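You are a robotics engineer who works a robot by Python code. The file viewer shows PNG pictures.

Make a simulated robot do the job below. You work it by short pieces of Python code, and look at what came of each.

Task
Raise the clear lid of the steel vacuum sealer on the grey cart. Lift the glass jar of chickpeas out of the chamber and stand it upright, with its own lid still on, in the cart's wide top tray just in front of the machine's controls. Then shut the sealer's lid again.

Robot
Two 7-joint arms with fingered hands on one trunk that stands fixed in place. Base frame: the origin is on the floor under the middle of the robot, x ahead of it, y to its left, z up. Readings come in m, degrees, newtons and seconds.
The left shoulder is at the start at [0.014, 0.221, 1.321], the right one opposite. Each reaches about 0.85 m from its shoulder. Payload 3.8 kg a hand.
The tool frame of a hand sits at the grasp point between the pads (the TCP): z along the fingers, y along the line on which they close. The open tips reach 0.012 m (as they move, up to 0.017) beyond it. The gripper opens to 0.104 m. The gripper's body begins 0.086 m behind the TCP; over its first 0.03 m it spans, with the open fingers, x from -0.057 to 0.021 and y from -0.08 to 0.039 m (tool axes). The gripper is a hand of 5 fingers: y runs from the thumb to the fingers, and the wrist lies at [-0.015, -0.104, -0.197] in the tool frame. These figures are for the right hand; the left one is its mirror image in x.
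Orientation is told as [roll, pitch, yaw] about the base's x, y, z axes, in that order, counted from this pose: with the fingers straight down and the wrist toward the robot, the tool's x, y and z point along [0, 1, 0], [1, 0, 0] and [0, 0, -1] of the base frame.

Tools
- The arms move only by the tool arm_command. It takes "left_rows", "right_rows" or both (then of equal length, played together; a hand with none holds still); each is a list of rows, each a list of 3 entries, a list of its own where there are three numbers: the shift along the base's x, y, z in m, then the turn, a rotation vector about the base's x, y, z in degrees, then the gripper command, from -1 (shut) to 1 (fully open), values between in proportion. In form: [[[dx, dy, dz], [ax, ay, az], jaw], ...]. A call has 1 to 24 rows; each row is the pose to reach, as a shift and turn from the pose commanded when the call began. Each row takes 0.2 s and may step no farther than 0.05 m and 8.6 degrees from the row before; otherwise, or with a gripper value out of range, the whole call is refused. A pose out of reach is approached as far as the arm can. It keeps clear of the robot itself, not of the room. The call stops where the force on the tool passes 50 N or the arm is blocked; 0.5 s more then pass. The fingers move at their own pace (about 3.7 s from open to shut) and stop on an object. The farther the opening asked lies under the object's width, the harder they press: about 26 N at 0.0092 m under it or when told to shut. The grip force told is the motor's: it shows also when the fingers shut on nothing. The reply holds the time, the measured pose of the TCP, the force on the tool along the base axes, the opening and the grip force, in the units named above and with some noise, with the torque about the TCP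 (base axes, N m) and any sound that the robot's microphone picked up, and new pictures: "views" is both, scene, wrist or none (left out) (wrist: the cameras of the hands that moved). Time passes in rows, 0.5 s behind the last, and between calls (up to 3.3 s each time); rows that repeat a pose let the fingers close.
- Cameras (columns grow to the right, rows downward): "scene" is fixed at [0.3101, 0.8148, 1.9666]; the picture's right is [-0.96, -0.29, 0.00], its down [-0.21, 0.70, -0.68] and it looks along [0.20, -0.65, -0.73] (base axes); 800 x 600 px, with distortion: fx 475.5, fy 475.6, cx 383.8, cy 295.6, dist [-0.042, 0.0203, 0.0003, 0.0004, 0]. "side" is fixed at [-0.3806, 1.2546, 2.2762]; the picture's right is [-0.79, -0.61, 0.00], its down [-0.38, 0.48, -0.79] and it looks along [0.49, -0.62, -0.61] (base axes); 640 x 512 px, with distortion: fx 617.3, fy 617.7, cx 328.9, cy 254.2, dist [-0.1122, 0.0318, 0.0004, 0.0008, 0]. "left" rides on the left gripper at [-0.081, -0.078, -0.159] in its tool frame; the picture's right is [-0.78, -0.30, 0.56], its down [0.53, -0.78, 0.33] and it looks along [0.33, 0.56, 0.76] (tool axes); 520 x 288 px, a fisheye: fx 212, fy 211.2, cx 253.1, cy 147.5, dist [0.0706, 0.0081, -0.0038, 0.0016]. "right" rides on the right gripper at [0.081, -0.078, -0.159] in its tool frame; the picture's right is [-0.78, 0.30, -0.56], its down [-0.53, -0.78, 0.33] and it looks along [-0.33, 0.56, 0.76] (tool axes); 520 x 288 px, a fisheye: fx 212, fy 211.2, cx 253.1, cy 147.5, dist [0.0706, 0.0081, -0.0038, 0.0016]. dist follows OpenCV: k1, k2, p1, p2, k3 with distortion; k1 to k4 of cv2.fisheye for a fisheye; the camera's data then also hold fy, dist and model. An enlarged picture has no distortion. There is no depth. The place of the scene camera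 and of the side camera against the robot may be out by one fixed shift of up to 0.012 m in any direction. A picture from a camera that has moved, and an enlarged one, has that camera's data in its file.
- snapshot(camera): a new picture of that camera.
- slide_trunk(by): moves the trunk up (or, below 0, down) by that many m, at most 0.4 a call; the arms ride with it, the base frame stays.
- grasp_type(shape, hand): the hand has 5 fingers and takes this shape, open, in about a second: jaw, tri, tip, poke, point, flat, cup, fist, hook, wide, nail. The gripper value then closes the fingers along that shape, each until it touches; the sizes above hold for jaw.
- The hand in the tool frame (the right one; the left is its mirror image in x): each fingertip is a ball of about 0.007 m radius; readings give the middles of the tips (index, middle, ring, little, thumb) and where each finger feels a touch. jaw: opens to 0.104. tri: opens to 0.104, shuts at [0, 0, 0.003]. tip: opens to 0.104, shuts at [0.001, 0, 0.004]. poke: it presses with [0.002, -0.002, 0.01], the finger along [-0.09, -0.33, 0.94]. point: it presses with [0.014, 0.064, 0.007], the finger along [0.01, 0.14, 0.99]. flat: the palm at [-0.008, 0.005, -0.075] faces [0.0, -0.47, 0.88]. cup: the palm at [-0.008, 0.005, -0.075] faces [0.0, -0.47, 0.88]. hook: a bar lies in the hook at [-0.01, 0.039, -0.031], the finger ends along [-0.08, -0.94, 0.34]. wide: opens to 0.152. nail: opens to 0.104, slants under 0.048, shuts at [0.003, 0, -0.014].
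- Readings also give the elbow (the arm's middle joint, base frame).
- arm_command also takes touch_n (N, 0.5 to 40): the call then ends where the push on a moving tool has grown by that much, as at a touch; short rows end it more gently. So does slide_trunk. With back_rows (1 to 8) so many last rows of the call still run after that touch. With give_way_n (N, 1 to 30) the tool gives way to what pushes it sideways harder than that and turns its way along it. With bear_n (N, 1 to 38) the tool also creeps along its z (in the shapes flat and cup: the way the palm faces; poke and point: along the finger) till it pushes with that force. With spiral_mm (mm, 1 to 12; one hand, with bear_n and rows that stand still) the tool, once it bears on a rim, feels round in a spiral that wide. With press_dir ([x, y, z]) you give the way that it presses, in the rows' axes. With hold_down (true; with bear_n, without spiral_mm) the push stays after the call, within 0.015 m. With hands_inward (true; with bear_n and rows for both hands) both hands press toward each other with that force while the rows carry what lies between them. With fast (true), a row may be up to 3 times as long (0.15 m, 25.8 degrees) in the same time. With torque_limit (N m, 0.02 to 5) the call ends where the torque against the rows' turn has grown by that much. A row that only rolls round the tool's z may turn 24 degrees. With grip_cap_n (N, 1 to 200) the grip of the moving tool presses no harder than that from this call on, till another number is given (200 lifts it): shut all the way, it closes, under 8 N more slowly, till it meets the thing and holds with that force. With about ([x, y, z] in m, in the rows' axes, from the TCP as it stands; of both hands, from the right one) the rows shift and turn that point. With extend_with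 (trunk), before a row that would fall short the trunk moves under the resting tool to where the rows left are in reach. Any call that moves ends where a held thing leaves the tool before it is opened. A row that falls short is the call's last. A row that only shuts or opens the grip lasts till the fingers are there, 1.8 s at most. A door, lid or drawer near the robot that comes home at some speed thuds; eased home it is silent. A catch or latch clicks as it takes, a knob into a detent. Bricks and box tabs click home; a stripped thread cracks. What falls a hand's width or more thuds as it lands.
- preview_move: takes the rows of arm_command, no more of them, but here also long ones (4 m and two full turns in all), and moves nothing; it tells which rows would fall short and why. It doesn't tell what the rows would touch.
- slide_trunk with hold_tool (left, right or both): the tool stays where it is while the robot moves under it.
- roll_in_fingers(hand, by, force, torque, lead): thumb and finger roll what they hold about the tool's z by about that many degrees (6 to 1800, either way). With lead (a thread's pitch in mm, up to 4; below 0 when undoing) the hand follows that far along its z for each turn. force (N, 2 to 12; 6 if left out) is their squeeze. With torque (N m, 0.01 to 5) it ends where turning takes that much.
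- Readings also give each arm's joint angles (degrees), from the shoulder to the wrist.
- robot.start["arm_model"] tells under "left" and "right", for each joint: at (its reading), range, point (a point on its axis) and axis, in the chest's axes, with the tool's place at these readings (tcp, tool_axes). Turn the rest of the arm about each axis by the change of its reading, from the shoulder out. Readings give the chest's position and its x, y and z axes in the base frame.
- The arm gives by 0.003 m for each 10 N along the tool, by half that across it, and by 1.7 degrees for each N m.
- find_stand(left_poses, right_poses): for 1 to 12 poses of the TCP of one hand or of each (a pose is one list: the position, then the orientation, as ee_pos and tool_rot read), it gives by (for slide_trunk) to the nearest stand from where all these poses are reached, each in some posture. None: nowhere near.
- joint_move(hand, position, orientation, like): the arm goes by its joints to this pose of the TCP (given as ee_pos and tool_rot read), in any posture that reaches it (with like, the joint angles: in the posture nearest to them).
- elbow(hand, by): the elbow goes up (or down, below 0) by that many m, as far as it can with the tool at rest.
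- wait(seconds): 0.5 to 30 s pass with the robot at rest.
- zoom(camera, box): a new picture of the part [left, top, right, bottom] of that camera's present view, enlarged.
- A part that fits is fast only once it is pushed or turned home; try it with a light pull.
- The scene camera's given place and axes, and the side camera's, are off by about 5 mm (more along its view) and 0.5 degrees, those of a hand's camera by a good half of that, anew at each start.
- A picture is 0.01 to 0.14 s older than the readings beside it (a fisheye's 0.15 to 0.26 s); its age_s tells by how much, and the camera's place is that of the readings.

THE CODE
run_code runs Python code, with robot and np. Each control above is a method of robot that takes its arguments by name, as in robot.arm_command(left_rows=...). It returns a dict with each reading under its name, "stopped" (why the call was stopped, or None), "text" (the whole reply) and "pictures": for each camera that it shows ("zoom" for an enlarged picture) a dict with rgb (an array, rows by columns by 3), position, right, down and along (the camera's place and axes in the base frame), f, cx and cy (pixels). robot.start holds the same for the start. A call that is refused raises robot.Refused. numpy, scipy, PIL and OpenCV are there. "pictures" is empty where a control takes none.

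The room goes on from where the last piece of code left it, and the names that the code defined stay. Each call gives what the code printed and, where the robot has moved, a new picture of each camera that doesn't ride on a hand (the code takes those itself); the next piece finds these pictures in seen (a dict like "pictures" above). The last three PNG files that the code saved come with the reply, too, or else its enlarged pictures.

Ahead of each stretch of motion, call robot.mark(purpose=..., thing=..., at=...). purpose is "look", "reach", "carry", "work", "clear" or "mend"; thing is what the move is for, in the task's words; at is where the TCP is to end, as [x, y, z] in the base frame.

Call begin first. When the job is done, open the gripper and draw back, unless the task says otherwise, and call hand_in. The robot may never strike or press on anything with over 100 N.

Request:
begin()

```text
The code runs in /workdir/runs/start0.
time: 0.0
left_ee_pos: [0.3266, 0.2809, 1.6143]
left_tool_rot: [-0.1, 0.0, 0.0]
left_contact_force: [0.2, -1.2, 0.0]
left_ft_torque: [-0.03, 0.03, 0.01]
left_opening: 0.1037
left_finger_force: 0.1
left_shape: jaw
left_fingertips: [[-0.0054, 0.0585, 0.0033], [0.0107, 0.0588, 0.0036], [0.027, 0.0607, 0.0005], [0.0429, 0.057, -0.0186], [0.0, -0.0594, 0.0018]]
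left_joint angles: [-0.7, 139.4, 53.6, 71.3, 124.4, -103.3, 22.4]
left_elbow: [0.0386, 0.3917, 1.5569]
right_ee_pos: [0.4287, -0.0289, 1.5196]
right_tool_rot: [0.0, 0.0, 0.1]
right_contact_force: [-0.7, -0.2, 0.2]
right_ft_torque: [-0.01, -0.02, -0.01]
right_opening: 0.1036
right_finger_force: 0.0
right_shape: jaw
right_fingertips: [[0.0059, 0.058, 0.0032], [-0.0106, 0.0593, 0.0041], [-0.0279, 0.0592, 0.0003], [-0.0426, 0.0569, -0.019], [0.0006, -0.0594, 0.002]]
right_joint angles: [141.8, 19.5, -88.8, 73.0, -79.0, 99.5, -125.5]
right_elbow: [0.1918, -0.2904, 1.5395]
trunk travel left (down, up): [-0.391, 0.066]
chest position: [-0.0264, -0.0007, 1.3201]
chest axes: [[0.9999, -0.0002, -0.0127], [0.0002, 1.0, -0.0001], [0.0127, 0.0001, 0.9999]]
at 0 s; pictures: scene, side
```

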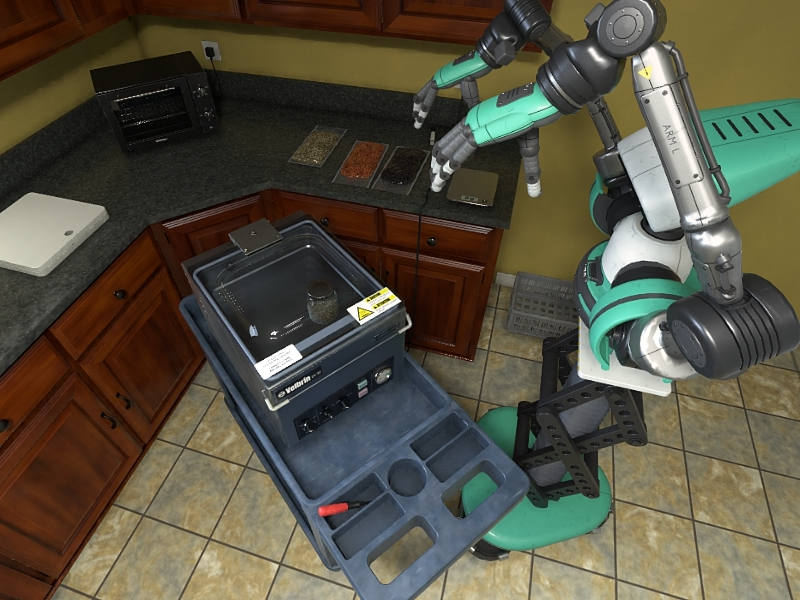

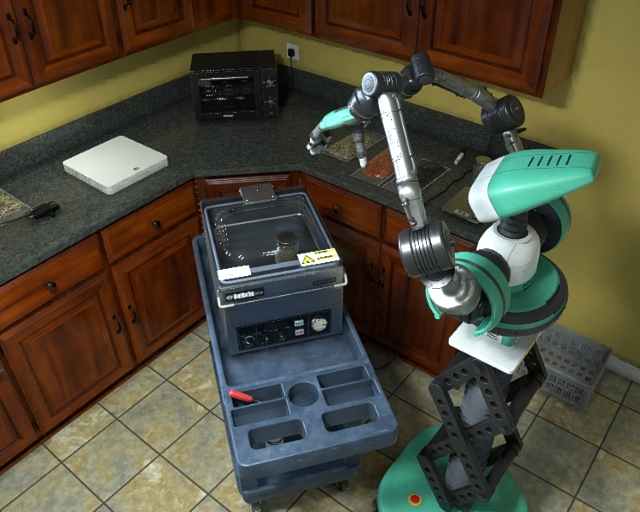

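```python
from PIL import Image
print(robot.start.keys())
for k,v in robot.start['pictures'].items():
    print(k,{a:b for a,b in v.items() if a!='rgb'})
print(robot.start['arm_model'])
z1=robot.zoom(camera='scene',box=[170,190,450,470])
z2=robot.zoom(camera='side',box=[180,170,380,370])
for z in (z1,z2):
    print({a:b for a,b in z['pictures']['zoom'].items() if a!='rgb'}, z['pictures']['zoom']['rgb'].shape)
```

```text
dict_keys(['stopped', 'text', 'time', 'left_ee_pos', 'left_tool_rot', 'left_contact_force', 'left_ft_torque', 'left_opening', 'left_finger_force', 'left_shape', 'left_fingertips', 'left_joint angles', 'left_elbow', 'right_ee_pos', 'right_tool_rot', 'right_contact_force', 'right_ft_torque', 'right_opening', 'right_finger_force', 'right_shape', 'right_fingertips', 'right_joint angles', 'right_elbow', 'trunk travel left (down, up)', 'chest position', 'chest axes', 'pictures', 'arm_model'])
scene {'position': array([0.3101, 0.8148, 1.9666]), 'right': array([-0.9575, -0.2884,  0.    ]), 'down': array([-0.2117,  0.703 , -0.6789]), 'along': array([ 0.1958, -0.6501, -0.7342]), 'f': 475.5, 'cx': 383.8, 'cy': 295.6, 'fy': 475.6, 'dist': array([-0.042 ,  0.0203,  0.0003,  0.0004,  0.    ]), 'model': 'radial', 'age_s': 0.111}
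right {'position': array([0.3522, 0.0504, 1.6788]), 'right': array([ 0.295 , -0.7767,  0.5565]), 'down': array([-0.7773, -0.5338, -0.3331]), 'along': array([ 0.5557, -0.3343, -0.7612]), 'f': 212.0, 'cx': 253.1, 'cy': 147.5, 'fy': 211.2, 'dist': array([ 0.0706,  0.0081, -0.0038,  0.0016]), 'model': 'fisheye', 'age_s': 0.238}
left {'position': array([0.2484, 0.1996, 1.7726]), 'right': array([-0.2955, -0.7769, -0.556 ]), 'down': array([-0.7769,  0.5342, -0.3334]), 'along': array([ 0.556 ,  0.3333, -0.7615]), 'f': 212.0, 'cx': 253.1, 'cy': 147.5, 'fy': 211.2, 'dist': array([ 0.0706,  0.0081, -0.0038,  0.0016]), 'model': 'fisheye', 'age_s': 0.191}
side {'position': array([-0.3806,  1.2546,  2.2762]), 'right': array([-0.7897, -0.6136,  0.    ]), 'down': array([-0.3757,  0.4835, -0.7906]), 'along': array([ 0.4851, -0.6243, -0.6123]), 'f': 617.3, 'cx': 328.9, 'cy': 254.2, 'fy': 617.7, 'dist': array([-0.1122,  0.0318,  0.0004,  0.0008,  0.    ]), 'model': 'radial', 'age_s': 0.086}
{'left': {'at': [-0.68, 139.36, 53.59, 71.34, 124.41, -103.27, 22.42], 'range': [[-66.0, 170.0], [-23.0, 147.0], [-147.0, 147.0], [2.0, 144.0], [-164.0, 164.0], [-115.0, 115.0], [-172.0, 172.0]], 'point': [[0.0398, 0.152, 0.0003], [0.0398, 0.221, 0.0003], [0.0406, 0.2781, 0.0668], [0.0602, 0.3931, 0.2372], [0.1147, 0.3783, 0.3304], [0.242, 0.2957, 0.4938], [0.2757, 0.2957, 0.4504]], 'axis': [[0.0, -1.0, -0.0001], [0.9999, 0.0, -0.0118], [-0.009, -0.6512, -0.7588], [0.8002, 0.4504, -0.396], [-0.571, 0.3703, -0.7327], [-0.3009, -0.9248, -0.2329], [-0.6124, 0.0002, 0.7906]], 'slides': [False, False, False, False, False, False, False], 'tcp': [0.3491, 0.2806, 0.298], 'tool_axes': [[-0.0007, 1.0, -0.0007], [0.9999, 0.0007, 0.0133], [0.0133, -0.0007, -0.9999]]}, 'right': {'at': [141.76, 19.51, -88.77, 72.98,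 -78.97, 99.45, -125.45], 'range': [[-66.0, 170.0], [-23.0, 147.0], [-147.0, 147.0], [2.0, 144.0], [-164.0, 164.0], [-115.0, 115.0], [-172.0, 172.0]], 'point': [[0.0398, -0.1522, 0.0002], [0.0398, -0.2212, 0.0002], [0.0909, -0.2504, 0.0651], [0.2158, -0.2908, 0.2246], [0.2676, -0.2241, 0.2935], [0.3462, -0.045, 0.4006], [0.3798, -0.045, 0.3571]], 'axis': [[0.0, -1.0, -0.0001], [0.7855, 0.0, -0.6189], [0.5834, -0.334, 0.7403], [-0.7897, -0.0202, 0.6132], [0.3522, 0.8034, 0.4801], [-0.6441, 0.5803, -0.4984], [0.6119, -0.0001, -0.7909]], 'slides': [False, False, False, False, False, False, False], 'tcp': [0.4531, -0.03, 0.2047], 'tool_axes': [[0.0003, 1.0, 0.0001], [0.9999, -0.0003, 0.0127], [0.0127, 0.0001, -0.9999]]}}
{'position': array([0.3101, 0.8148, 1.9666]), 'right': array([-0.9575, -0.2884,  0.    ]), 'down': array([-0.2117,  0.703 , -0.6789]), 'along': array([ 0.1958, -0.6501, -0.7342]), 'f': 1010.2, 'cx': 559.2, 'cy': 226.6, 'age_s': 0.111} (602, 800, 3)
{'position': array([-0.3806,  1.2546,  2.2762]), 'right': array([-0.7897, -0.6136,  0.    ]), 'down': array([-0.3757,  0.4835, -0.7906]), 'along': array([ 0.4851, -0.6243, -0.6123]), 'f': 1565.6, 'cx': 445.7, 'cy': 215.3, 'age_s': 0.086} (512, 640, 3)
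at 0 s; pictures: 002_zoom.png, 003_zoom.png
```

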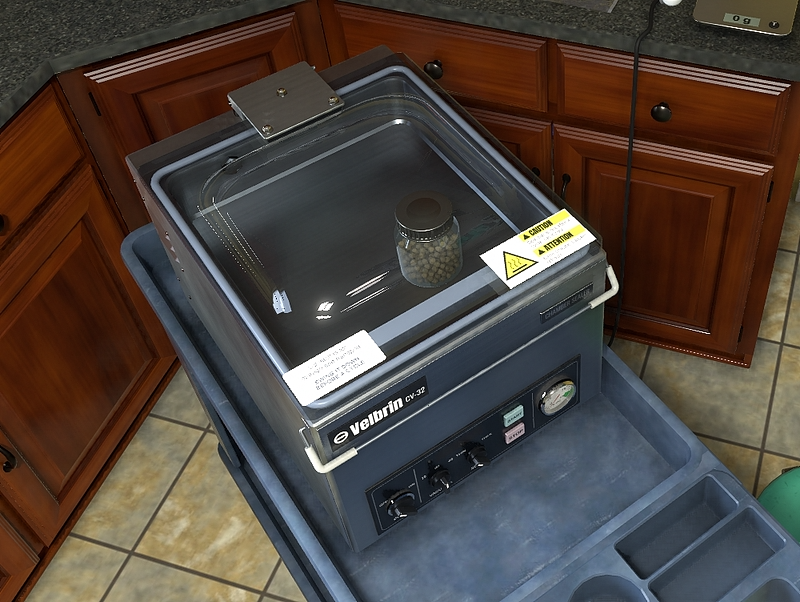

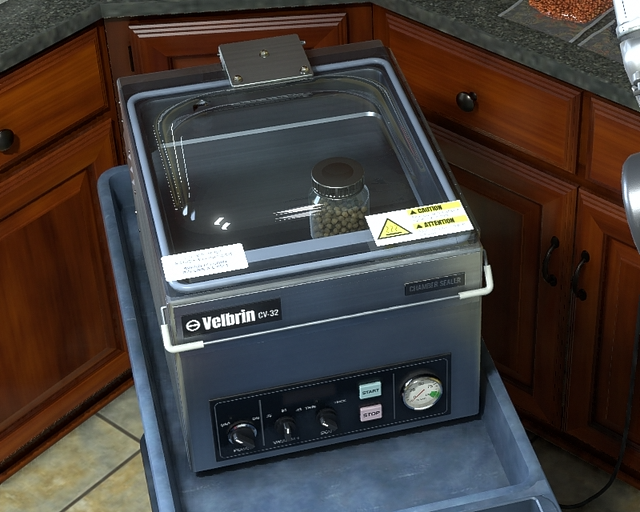

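```python
Z={}
def zoom(name,cam,box):
    z=robot.zoom(camera=cam,box=box)['pictures']['zoom']
    Z[name]=z
    Image.fromarray(z['rgb']).save(name+'.png')
    return z
Z['a']=z1['pictures']['zoom'];Z['b']=z2['pictures']['zoom']
zoom('c','scene',[235,335,335,420])
zoom('d','scene',[325,270,425,350])
zoom('e','side',[205,235,360,320])
```

```text
at 0 s; pictures: c.png, d.png, e.png
```

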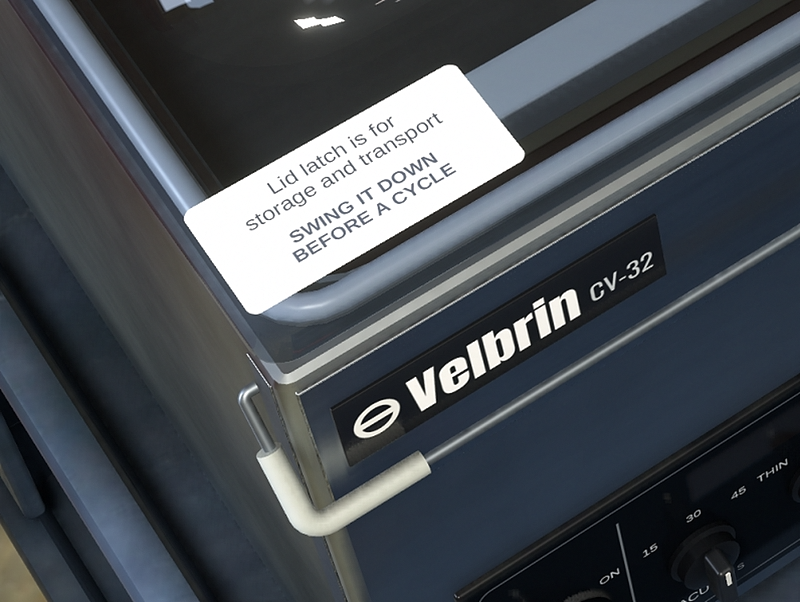

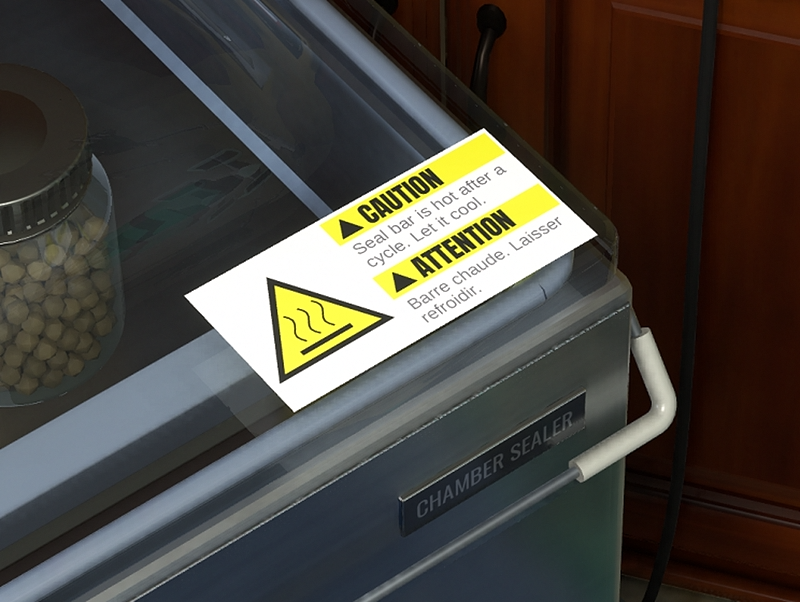

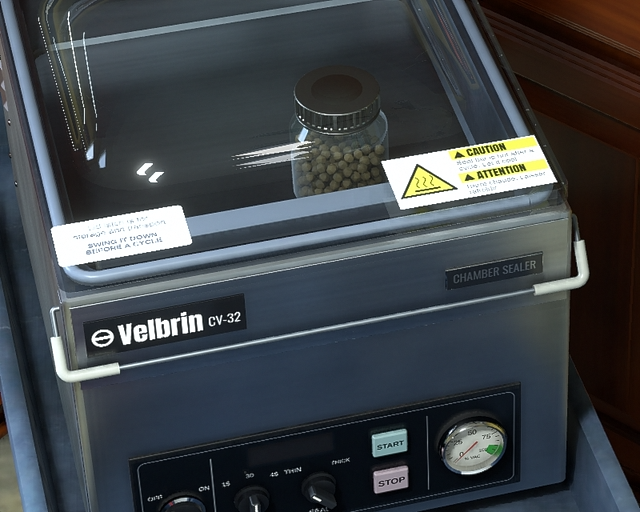

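```python
zoom('f','scene',[170,200,330,320])
zoom('g','side',[190,170,320,260])
r=robot.snapshot(camera='right')['pictures']['right']; l=robot.snapshot(camera='left')['pictures']['left']
Z['r0']=r;Z['l0']=l
Image.fromarray(np.vstack([l['rgb'],r['rgb']])).resize((1040,1152),Image.LANCZOS).save('hands.png')
```

```text
at 0 s; pictures: f.png, g.png, hands.png
```

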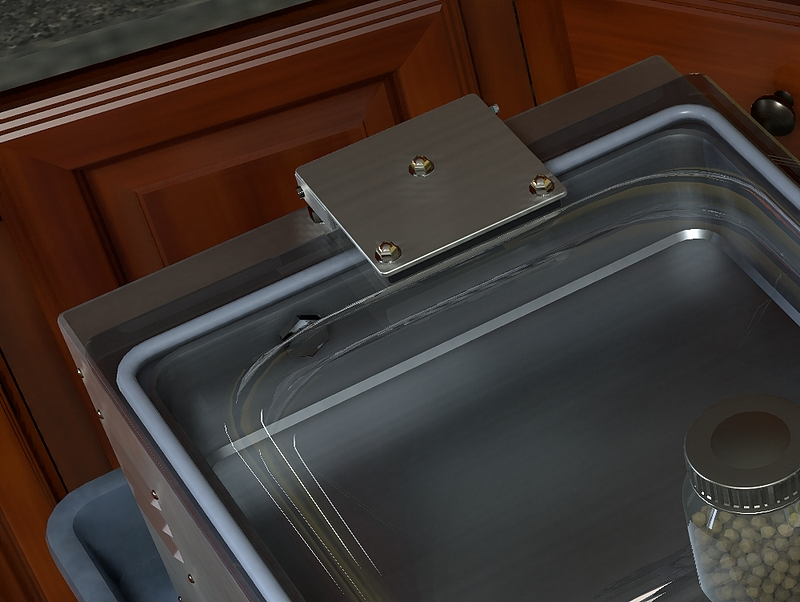

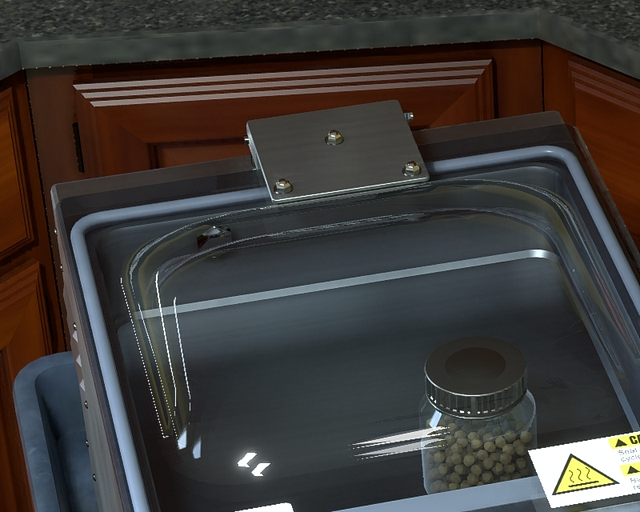

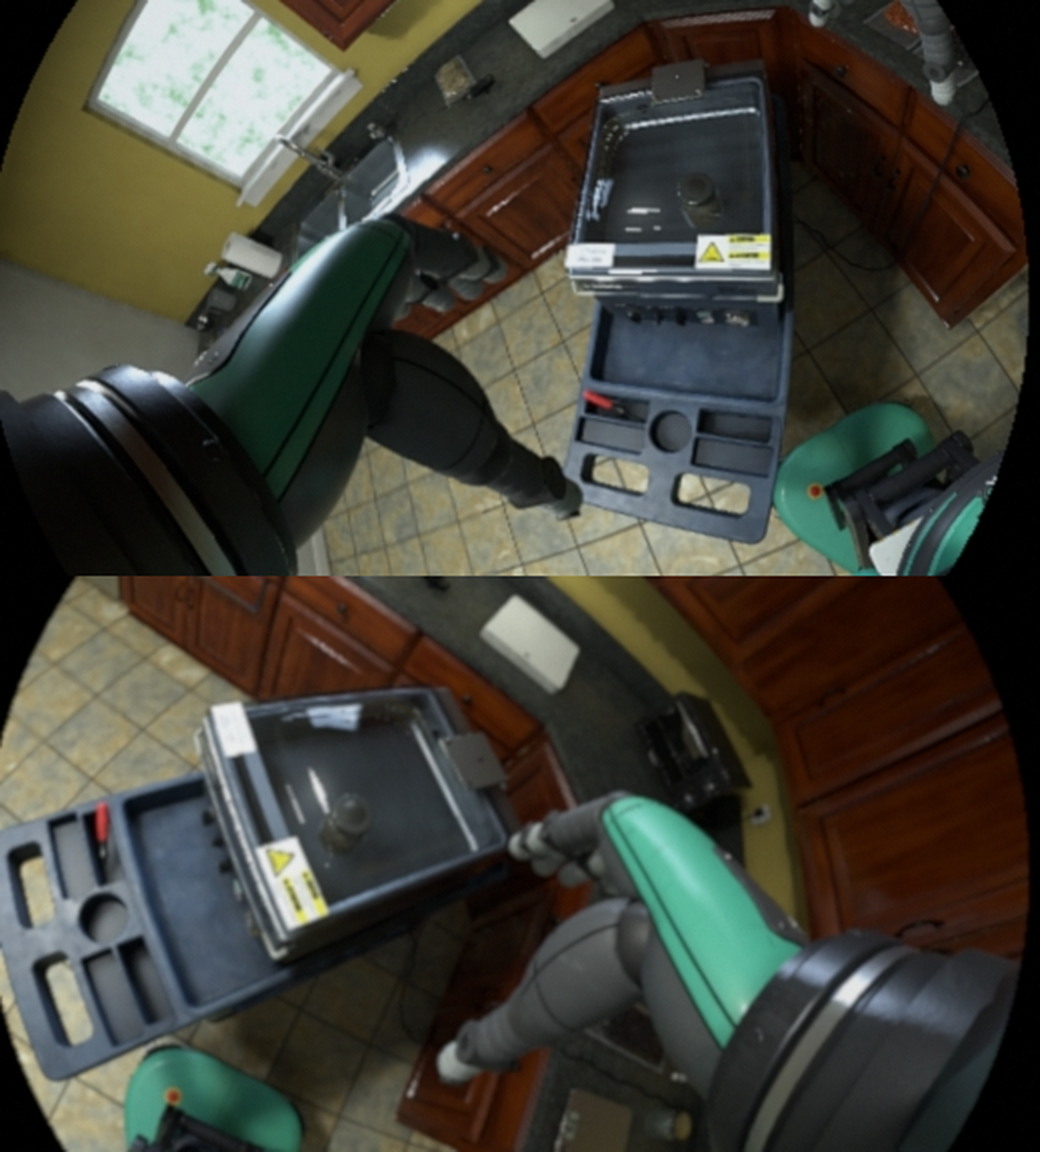

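```python
for n,c,b in [('l1','left',[275,105,405,165]),('r1','right',[90,55,200,200]),('l2','left',[280,20,400,120])]:
    z=zoom(n,c,b); print(n,{a:b for a,b in z.items() if a!='rgb'},z['rgb'].shape)
    Image.fromarray(z['rgb']).resize((z['rgb'].shape[1]*2,z['rgb'].shape[0]*2),Image.LANCZOS).save(n+'.png')
```

```text
l1 {'position': array([0.2484, 0.1996, 1.7726]), 'right': array([-0.2955, -0.7769, -0.556 ]), 'down': array([-0.7769,  0.5342, -0.3334]), 'along': array([ 0.556 ,  0.3333, -0.7615]), 'f': 707.0, 'cx': -73.6, 'cy': 309.2, 'age_s': 0.191} (520, 520, 3)
r1 {'position': array([0.3522, 0.0504, 1.6788]), 'right': array([ 0.295 , -0.7767,  0.5565]), 'down': array([-0.7773, -0.5338, -0.3331]), 'along': array([ 0.5557, -0.3343, -0.7612]), 'f': 609.4, 'cx': 633.5, 'cy': 336.8, 'age_s': 0.238} (520, 520, 3)
l2 {'position': array([0.2484, 0.1996, 1.7726]), 'right': array([-0.2955, -0.7769, -0.556 ]), 'down': array([-0.7769,  0.5342, -0.3334]), 'along': array([ 0.556 ,  0.3333, -0.7615]), 'f': 679.7, 'cx': -87.1, 'cy': 568.8, 'age_s': 0.191} (520, 520, 3)
at 0 s; pictures: l1.png, r1.png, l2.png
```

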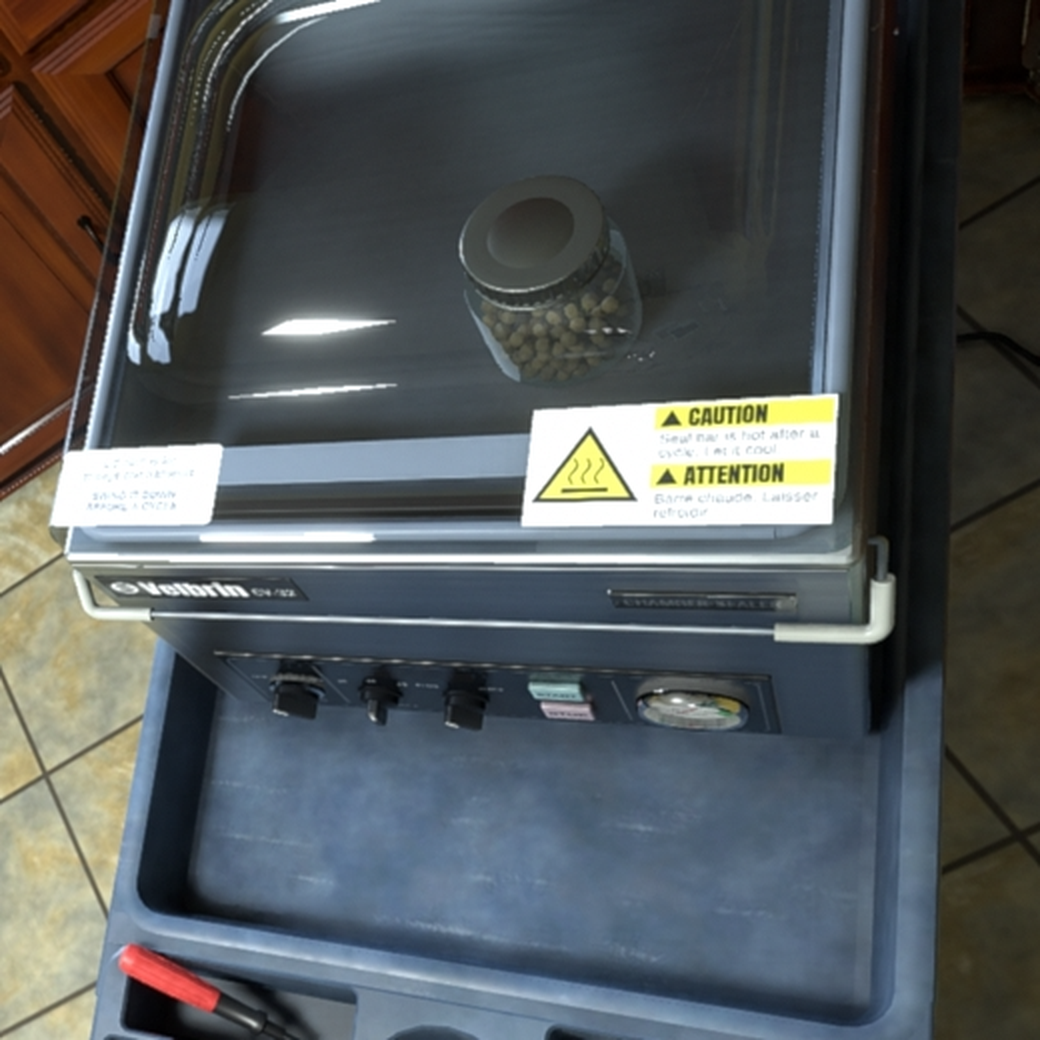

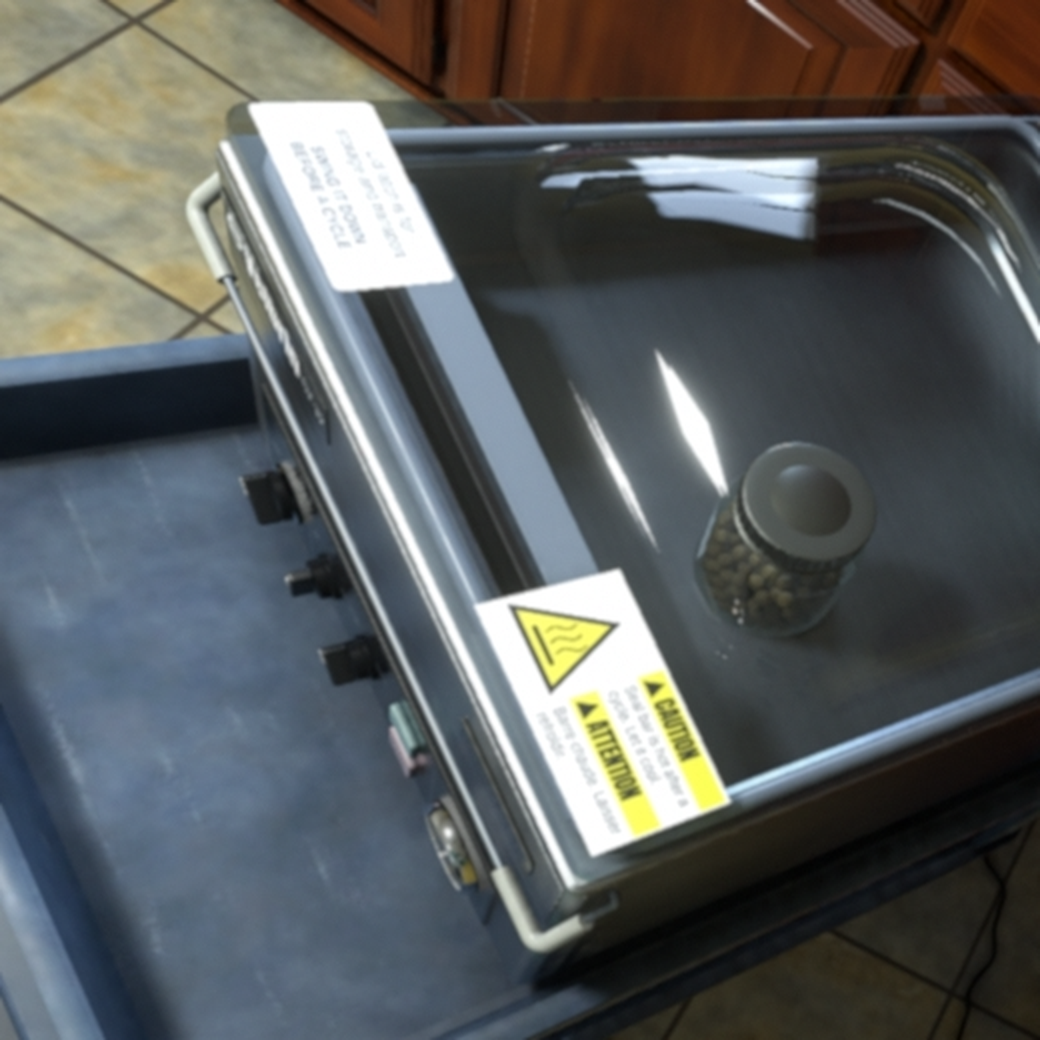

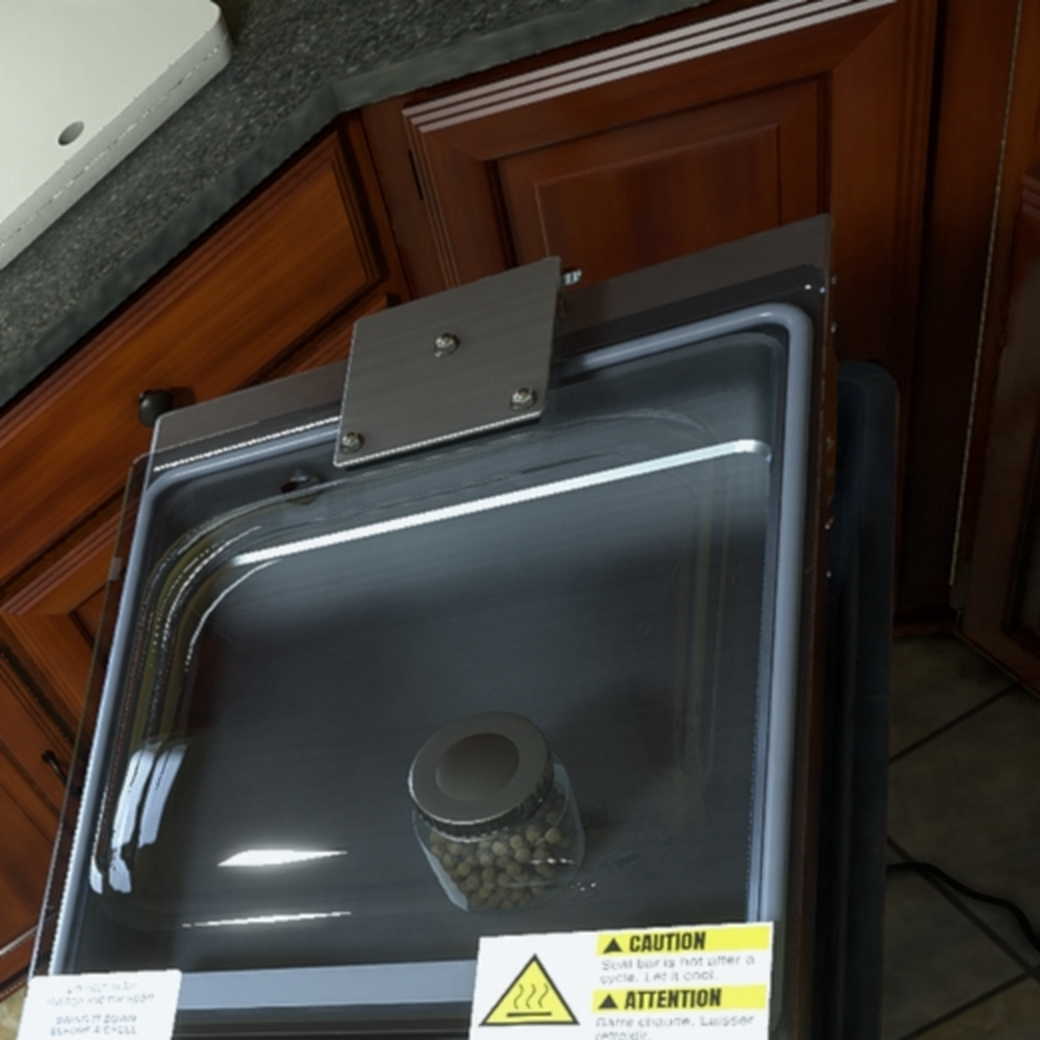

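```python
from scipy.optimize import least_squares
from scipy.spatial.transform import Rotation as R
import cv2
np.set_printoptions(precision=4,suppress=True,linewidth=160)
camof={'a':'scene','c':'scene','d':'scene','f':'scene','b':'side','e':'side','g':'side','l1':'left','l2':'left','r1':'right'}
h=lambda x,y:((x+0.5)/2-0.5,(y+0.5)/2-0.5)
obs={
'cTL':{'d':(185,295),'e':(381,161),'l1':h(535,409),'r1':h(620,569),'l2':h(480,937)},
'cTR':{'d':(485,128),'e':(535,135),'l1':h(838,394),'r1':h(731,803)},
'cBR':{'d':(597,237),'e':(556,181),'l1':h(832,523),'r1':h(592,856)},
'cBL':{'d':(294,412),'e':(400,209),'l1':h(522,526),'r1':h(475,604)},
'wTR':{'c':(455,62),'e':(183,204),'l1':h(223,444),'r1':h(455,279)},
'wBR':{'c':(527,158),'e':(192,244),'l1':h(211,524),'r1':h(337,292)},
'wBL':{'c':(250,318),'e':(58,268),'l1':h(49,527),'r1':h(246,102)},
'wTL':{'c':(181,213),'e':(51,227),'l1':h(65,451),'r1':h(370,101)},
'sC':{'f':(421,164),'g':(334,136),'l2':h(445,342)},
'sL':{'f':(388,250),'g':(283,185),'l2':h(350,440)},
'sR':{'f':(541,184),'g':(412,168),'l2':h(522,397)},
'pinR':{'f':(496,108),'g':(411,116),'l2':h(578,276)},
'pinL':{'f':(299,193),'g':(246,140)},
'jar':{'f':(752,440),'g':(475,369),'e':(337,89),'l1':h(533,233),'r1':h(810,500),'l2':h(479,767)},
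'bailL':{'c':(427,463),'e':(119,368),'l1':h(151,614),'r1':h(226,277)},
'bailR':{'d':(577,471),'e':(535,290),'l1':h(776,632),'r1':h(499,871)},
}
corr={c:np.zeros(6) for c in ['scene','side','left','right']}
def campose(z,c6=None):
    M=np.array([z['right'],z['down'],z['along']]); p=np.array(z['position'])
    if c6 is not None:
        p=p+c6[:3]; M=M@R.from_rotvec(c6[3:]).as_matrix().T
    return p,M
def proj(z,P,c6=None):
    p,M=campose(z,c6); q=(np.atleast_2d(P)-p)@M.T
    return np.squeeze(np.c_[z['f']*q[:,0]/q[:,2]+z['cx'],z.get('fy',z['f'])*q[:,1]/q[:,2]+z['cy']])
def ray(z,uv,c6=None):
    p,M=campose(z,c6); d=np.array([(uv[0]-z['cx'])/z['f'],(uv[1]-z['cy'])/z.get('fy',z['f']),1])@M
    return p,d/np.linalg.norm(d)
def cc(n): return corr.get(camof.get(n))
def tri(o):
    A=np.zeros((3,3));b=np.zeros(3)
    for n,uv in o.items():
        p,d=ray(Z[n],uv,cc(n)); Q=np.eye(3)-np.outer(d,d);A+=Q;b+=Q@p
    return np.linalg.solve(A,b)
def onz(n,uv,zz):
    p,d=ray(Z[n],uv,cc(n)); return p+d*(zz-p[2])/d[2]
names=list(obs);cams=list(corr)
P0=np.array([tri(obs[n]) for n in names])
def res(x):
    C=x[:24].reshape(4,6);S=x[24:27];P=x[27:].reshape(-1,3);r=[]
    for i,n in enumerate(names):
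        for k,uv in obs[n].items():
            c=C[cams.index(camof[k])].copy()
            if camof[k] in('scene','side'): c[:3]+=S
            r+=list((proj(Z[k],P[i],c)-uv)/(1.0 if camof[k] in('scene','side') else 0.6))
    for j,c in enumerate(cams):
        s=1 if j<2 else 0.55
        r+=list(C[j,:3]/(0.004*s))+list(C[j,3:]/np.radians(0.35*s))
    r+=list(S/0.006)
    return np.array(r)
s=least_squares(res,np.r_[np.zeros(27),P0.ravel()])
C=s.x[:24].reshape(4,6).copy();C[:2,:3]+=s.x[24:27]
for j,c in enumerate(cams): corr[c]=C[j]; print(c,C[j,:3],np.degrees(C[j,3:]))
PT=dict(zip(names,s.x[27:].reshape(-1,3)))
cov=np.linalg.inv(s.jac.T@s.jac);sd=np.sqrt(np.diag(cov))[27:].reshape(-1,3)
for i,n in enumerate(names): print(n,PT[n],P0[i],sd[i])
print(np.sqrt(np.mean(s.fun**2)))
```

```text
scene [-0.0007 -0.0067 -0.007 ] [ 0.0549 -0.2349 -0.3181]
side [-0.0055 -0.0014 -0.0046] [-0.1633  0.0957 -0.1376]
left [ 0.0034  0.0011 -0.0024] [0.029  0.028  0.1437]
right [-0.003  -0.0006  0.0031] [0.1351 0.0555 0.0392]
cTL [0.6088 0.1209 1.108 ] [0.6144 0.1195 1.1028] [0.0026 0.0022 0.0039]
cTR [0.5378 0.0247 1.1085] [0.5426 0.0241 1.1062] [0.0025 0.0023 0.0041]
cBR [0.4903 0.0598 1.1073] [0.4945 0.0598 1.1064] [0.0023 0.0022 0.004 ]
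cBL [0.5608 0.1561 1.1075] [0.5662 0.156  1.1042] [0.0025 0.0021 0.0039]
wTR [0.6905 0.2512 1.1081] [0.6977 0.2514 1.1031] [0.0029 0.0022 0.0038]
wBR [0.6544 0.2783 1.1062] [0.6611 0.2789 1.1012] [0.0028 0.0023 0.0038]
wBL [0.7105 0.3563 1.1072] [0.7181 0.358  1.1014] [0.003  0.0024 0.0038]
wTL [0.7475 0.3282 1.108 ] [0.7557 0.3294 1.102 ] [0.0031 0.0024 0.0038]
sC [ 0.9414 -0.0591  1.1253] [ 0.9603 -0.068   1.1127] [0.0045 0.0032 0.0046]
sL [0.9254 0.0103 1.1252] [0.9429 0.0037 1.1138] [0.0043 0.0029 0.0045]
sR [ 0.8706 -0.063   1.1242] [ 0.8868 -0.0709  1.113 ] [0.0041 0.0031 0.0045]
pinR [ 0.9339 -0.1321  1.11  ] [ 0.9533 -0.143   1.0965] [0.0046 0.0036 0.0049]
pinL [ 1.0078 -0.0348  1.1085] [ 0.9935 -0.0049  1.1328] [0.0063 0.0051 0.0063]
jar [0.6953 0.0712 1.106 ] [0.7042 0.0696 1.1   ] [0.003  0.0023 0.0041]
bailL [0.6723 0.345  1.0241] [0.6794 0.3462 1.0184] [0.0029 0.0024 0.0043]
bailR [0.4867 0.0904 1.0245] [0.4909 0.0903 1.0226] [0.0024 0.0023 0.0044]
0.634979772549779
at 0 s; pictures: none, as the robot has not moved
```

```python
d=(PT['cBR']-PT['wBL'])+(PT['bailR']-PT['bailL'])
U=np.array([d[0],d[1],0]);U/=np.linalg.norm(U);W=np.array([0,0,1.]);V=np.cross(W,U)
O=(PT['bailL']+PT['bailR'])/2;O[2]=0
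MF=np.array([U,V,W])
tom=lambda p:(np.array(p)-O)@MF.T
tob=lambda m:np.array(m)@MF+O
print(U,V,O,np.degrees(np.arctan2(V[1],V[0])))
for n in names: print(n,tom(PT[n]))
for c in ['scene','side','left','right']: print(c,tom(robot.start['pictures'][c]['position']))
print('shoulders',tom([0.014,0.221,1.321]),tom([0.014,-0.221,1.321]))
z=zoom('h','side',[205,255,255,310]);camof['h']='side'
z=zoom('i','side',[310,235,360,295]);camof['i']='side'
z=zoom('r2','right',[120,155,175,200]);camof['r2']='right'
Image.fromarray(z['rgb']).resize((1040,1040),Image.LANCZOS).save('r2.png')
```

```text
[-0.5929 -0.8053  0.    ] [ 0.8053 -0.5929  0.    ] [0.5795 0.2177 0.    ] -36.36231967020777
cTL [0.0606 0.081  1.108 ]
cTR [0.1801 0.0809 1.1085]
cBR [0.1801 0.0218 1.1073]
cBL [0.0607 0.0215 1.1075]
wTR [-0.0928  0.0696  1.1081]
wBR [-0.0932  0.0244  1.1062]
wBL [-0.1893  0.0234  1.1072]
wTL [-0.1886  0.0697  1.108 ]
sC [0.0084 0.4556 1.1253]
sL [-0.0381  0.4015  1.1252]
sR [0.0534 0.4008 1.1242]
pinR [0.0716 0.4928 1.11  ]
pinL [-0.0506  0.4946  1.1085]
jar [0.0493 0.1801 1.106 ]
bailL [-0.1575 -0.0008  1.0241]
bailR [0.1575 0.0008 1.0245]
scene [-0.3211 -0.5709  1.9666]
side [-0.2658 -1.3879  2.2762]
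left [ 0.2109 -0.2559  1.7726]
right [ 0.2695 -0.0838  1.6788]
shoulders [ 0.3326 -0.4573  1.321 ] [ 0.6885 -0.1953  1.321 ]
at 0 s; pictures: h.png, i.png, r2.png
```

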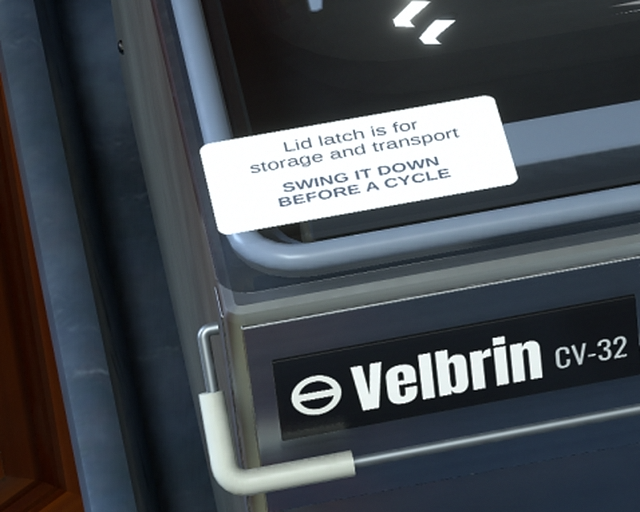

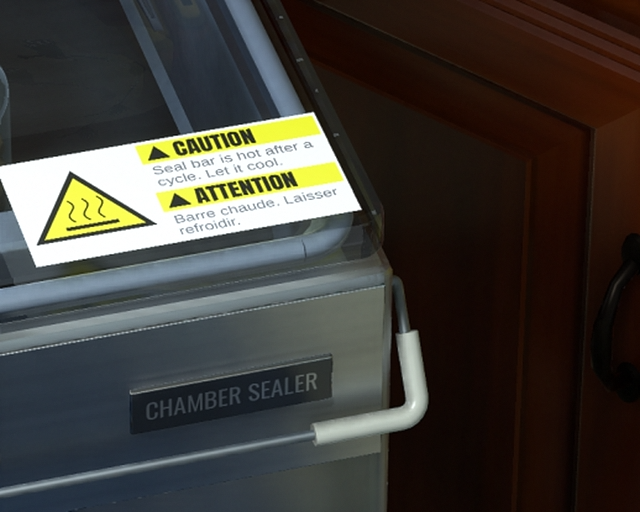

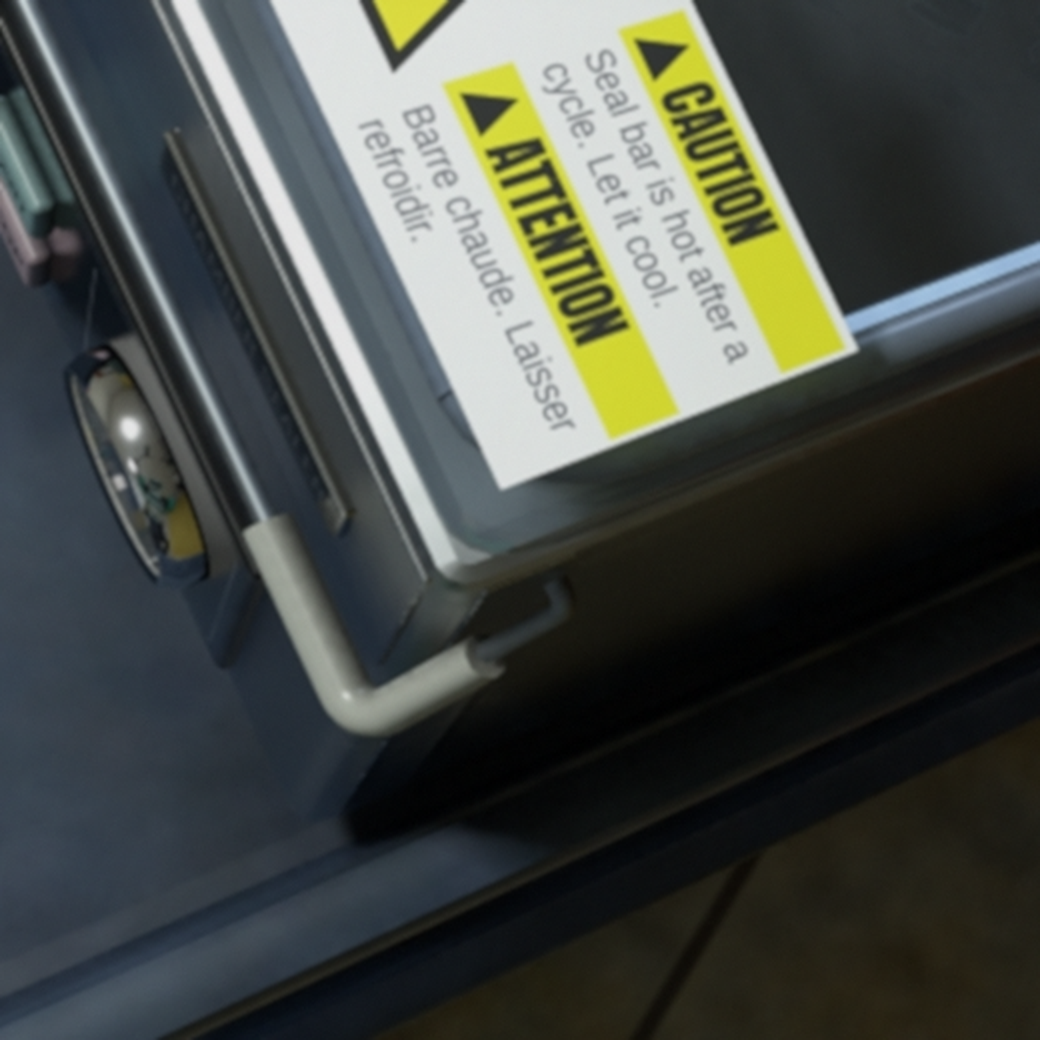

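```python
def zoomavg(name,cam,box,n=3,gamma=0.55,scale=1,hi=160):
    zs=[robot.zoom(camera=cam,box=box)['pictures']['zoom'] for _ in range(n)]
    z=dict(zs[0]); a=np.mean([q['rgb'].astype(float) for q in zs],0); z['rgb']=a.astype(np.uint8); z['avg']=a
    Z[name]=z;camof[name]=cam
    e=(np.clip(a/hi,0,1)**gamma*255).astype(np.uint8)
    im=Image.fromarray(e)
    if scale!=1: im=im.resize((im.width*scale,im.height*scale),Image.LANCZOS)
    im.save(name+'.png');return z
zoomavg('j','scene',[375,285,420,325],gamma=0.8,hi=130)
zoomavg('k','scene',[250,365,295,405],gamma=0.9,hi=160)
zoomavg('m','side',[322,245,352,275],gamma=0.8,hi=130)
for n in 'jkm': print(Z[n]['f'])
```

```text
7084.6
7069.5
9107.7
at 0 s; pictures: j.png, k.png, m.png
```

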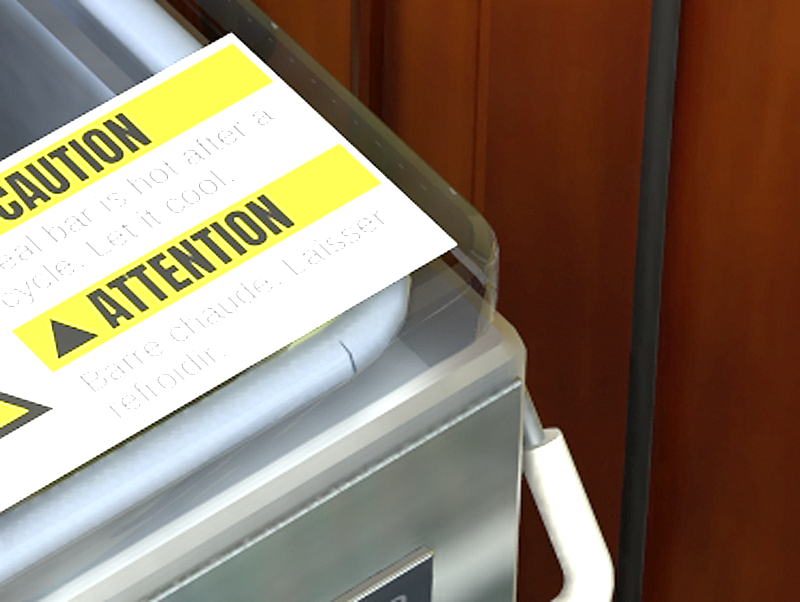

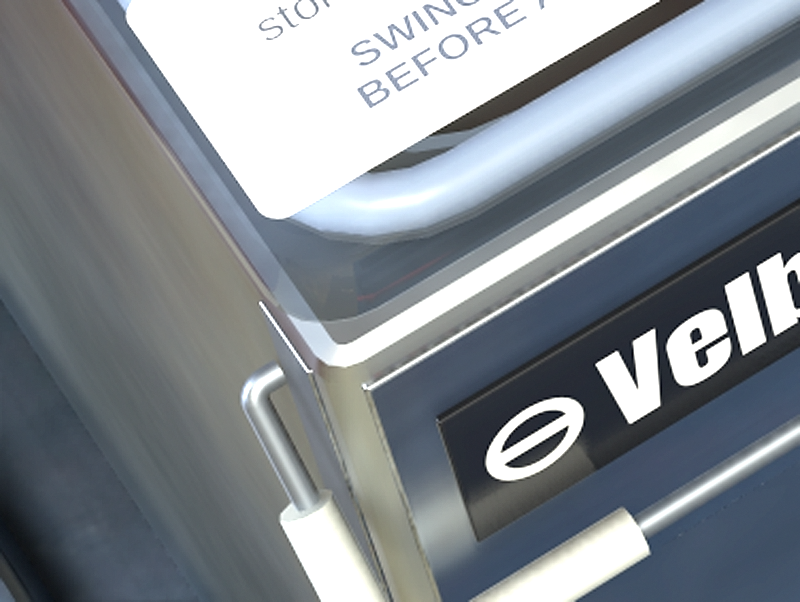

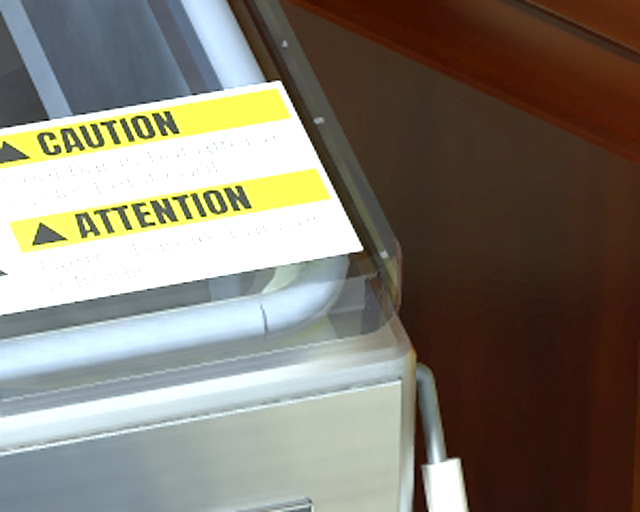

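```python
def vz(n,uv):
    p,d=ray(Z[n],uv,cc(n)); p=tom(p); d=MF@d
    return p,d
def atz(n,uv,z):
    p,d=vz(n,uv); return p+d*(z-p[2])/d[2]
def atv(n,uv,v):
    p,d=vz(n,uv); return p+d*(v-p[1])/d[1]
def atu(n,uv,u):
    p,d=vz(n,uv); return p+d*(u-p[0])/d[0]
def line_u(o):
    A=[];b=[]
    for n,uv in o:
        p,d=vz(n,uv); nn=np.array([d[2],-d[1]]);nn/=np.linalg.norm(nn);A.append(nn);b.append(nn@p[1:])
    x=np.linalg.lstsq(np.array(A),np.array(b),rcond=None)[0]; return x,np.array(A)@x-b
print('plate top corner R',tom(tri({'j':(521,380),'m':(402,378),'r2':h(430,570)})))
print('label corner',tom(tri({'j':(457,244),'m':(363,250),'r2':h(503,490)})))
print('gasket seam',tom(tri({'j':(350,354),'m':(265,316),'r2':h(445,396)})))
print('chamfer low',line_u([('k',(600,221)),('m',(100,434)),('r2',h(312,300))]))
print('chamfer top',line_u([('k',(600,192)),('m',(100,402)),('r2',h(340,300))]))
print('lid bottom',line_u([('k',(600,168)),('j',(450,361)),('m',(350,341)),('r2',h(340,300))]))
print('lid top corner',atz('j',(497,240),1.107),atz('m',(401,255),1.107),atz('j',(450,183),1.107),atz('m',(340,120),1.107))
print('lid corner bottom',atv('j',(495,310),0.018),atv('m',(401,300),0.018))
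zoomavg('r3','right',[128,168,153,193],gamma=0.8,hi=130,scale=2)
zoomavg('l3','left',[372,122,398,152],gamma=0.8,hi=160,scale=2)
zoomavg('r4','right',[92,58,120,84],gamma=0.8,hi=180,scale=2)
```

```text
plate top corner R [0.1856 0.0114 1.0807]
label corner [0.1807 0.0221 1.1074]
gasket seam [0.1599 0.023  1.0937]
chamfer low (array([0.0139, 1.0782]), array([ 0.001 , -0.0007, -0.0004]))
chamfer top (array([0.0162, 1.0838]), array([-0.0003,  0.0002,  0.0001]))
lid bottom (array([0.0155, 1.0892]), array([ 0.0003, -0.    , -0.0002, -0.0001]))
lid top corner [0.1869 0.0193 1.107 ] [0.1877 0.0184 1.107 ] [0.1887 0.0337 1.107 ] [0.1887 0.0659 1.107 ]
lid corner bottom [0.1859 0.018  1.0917] [0.1877 0.018  1.0954]
at 0 s; pictures: r3.png, l3.png, r4.png
```

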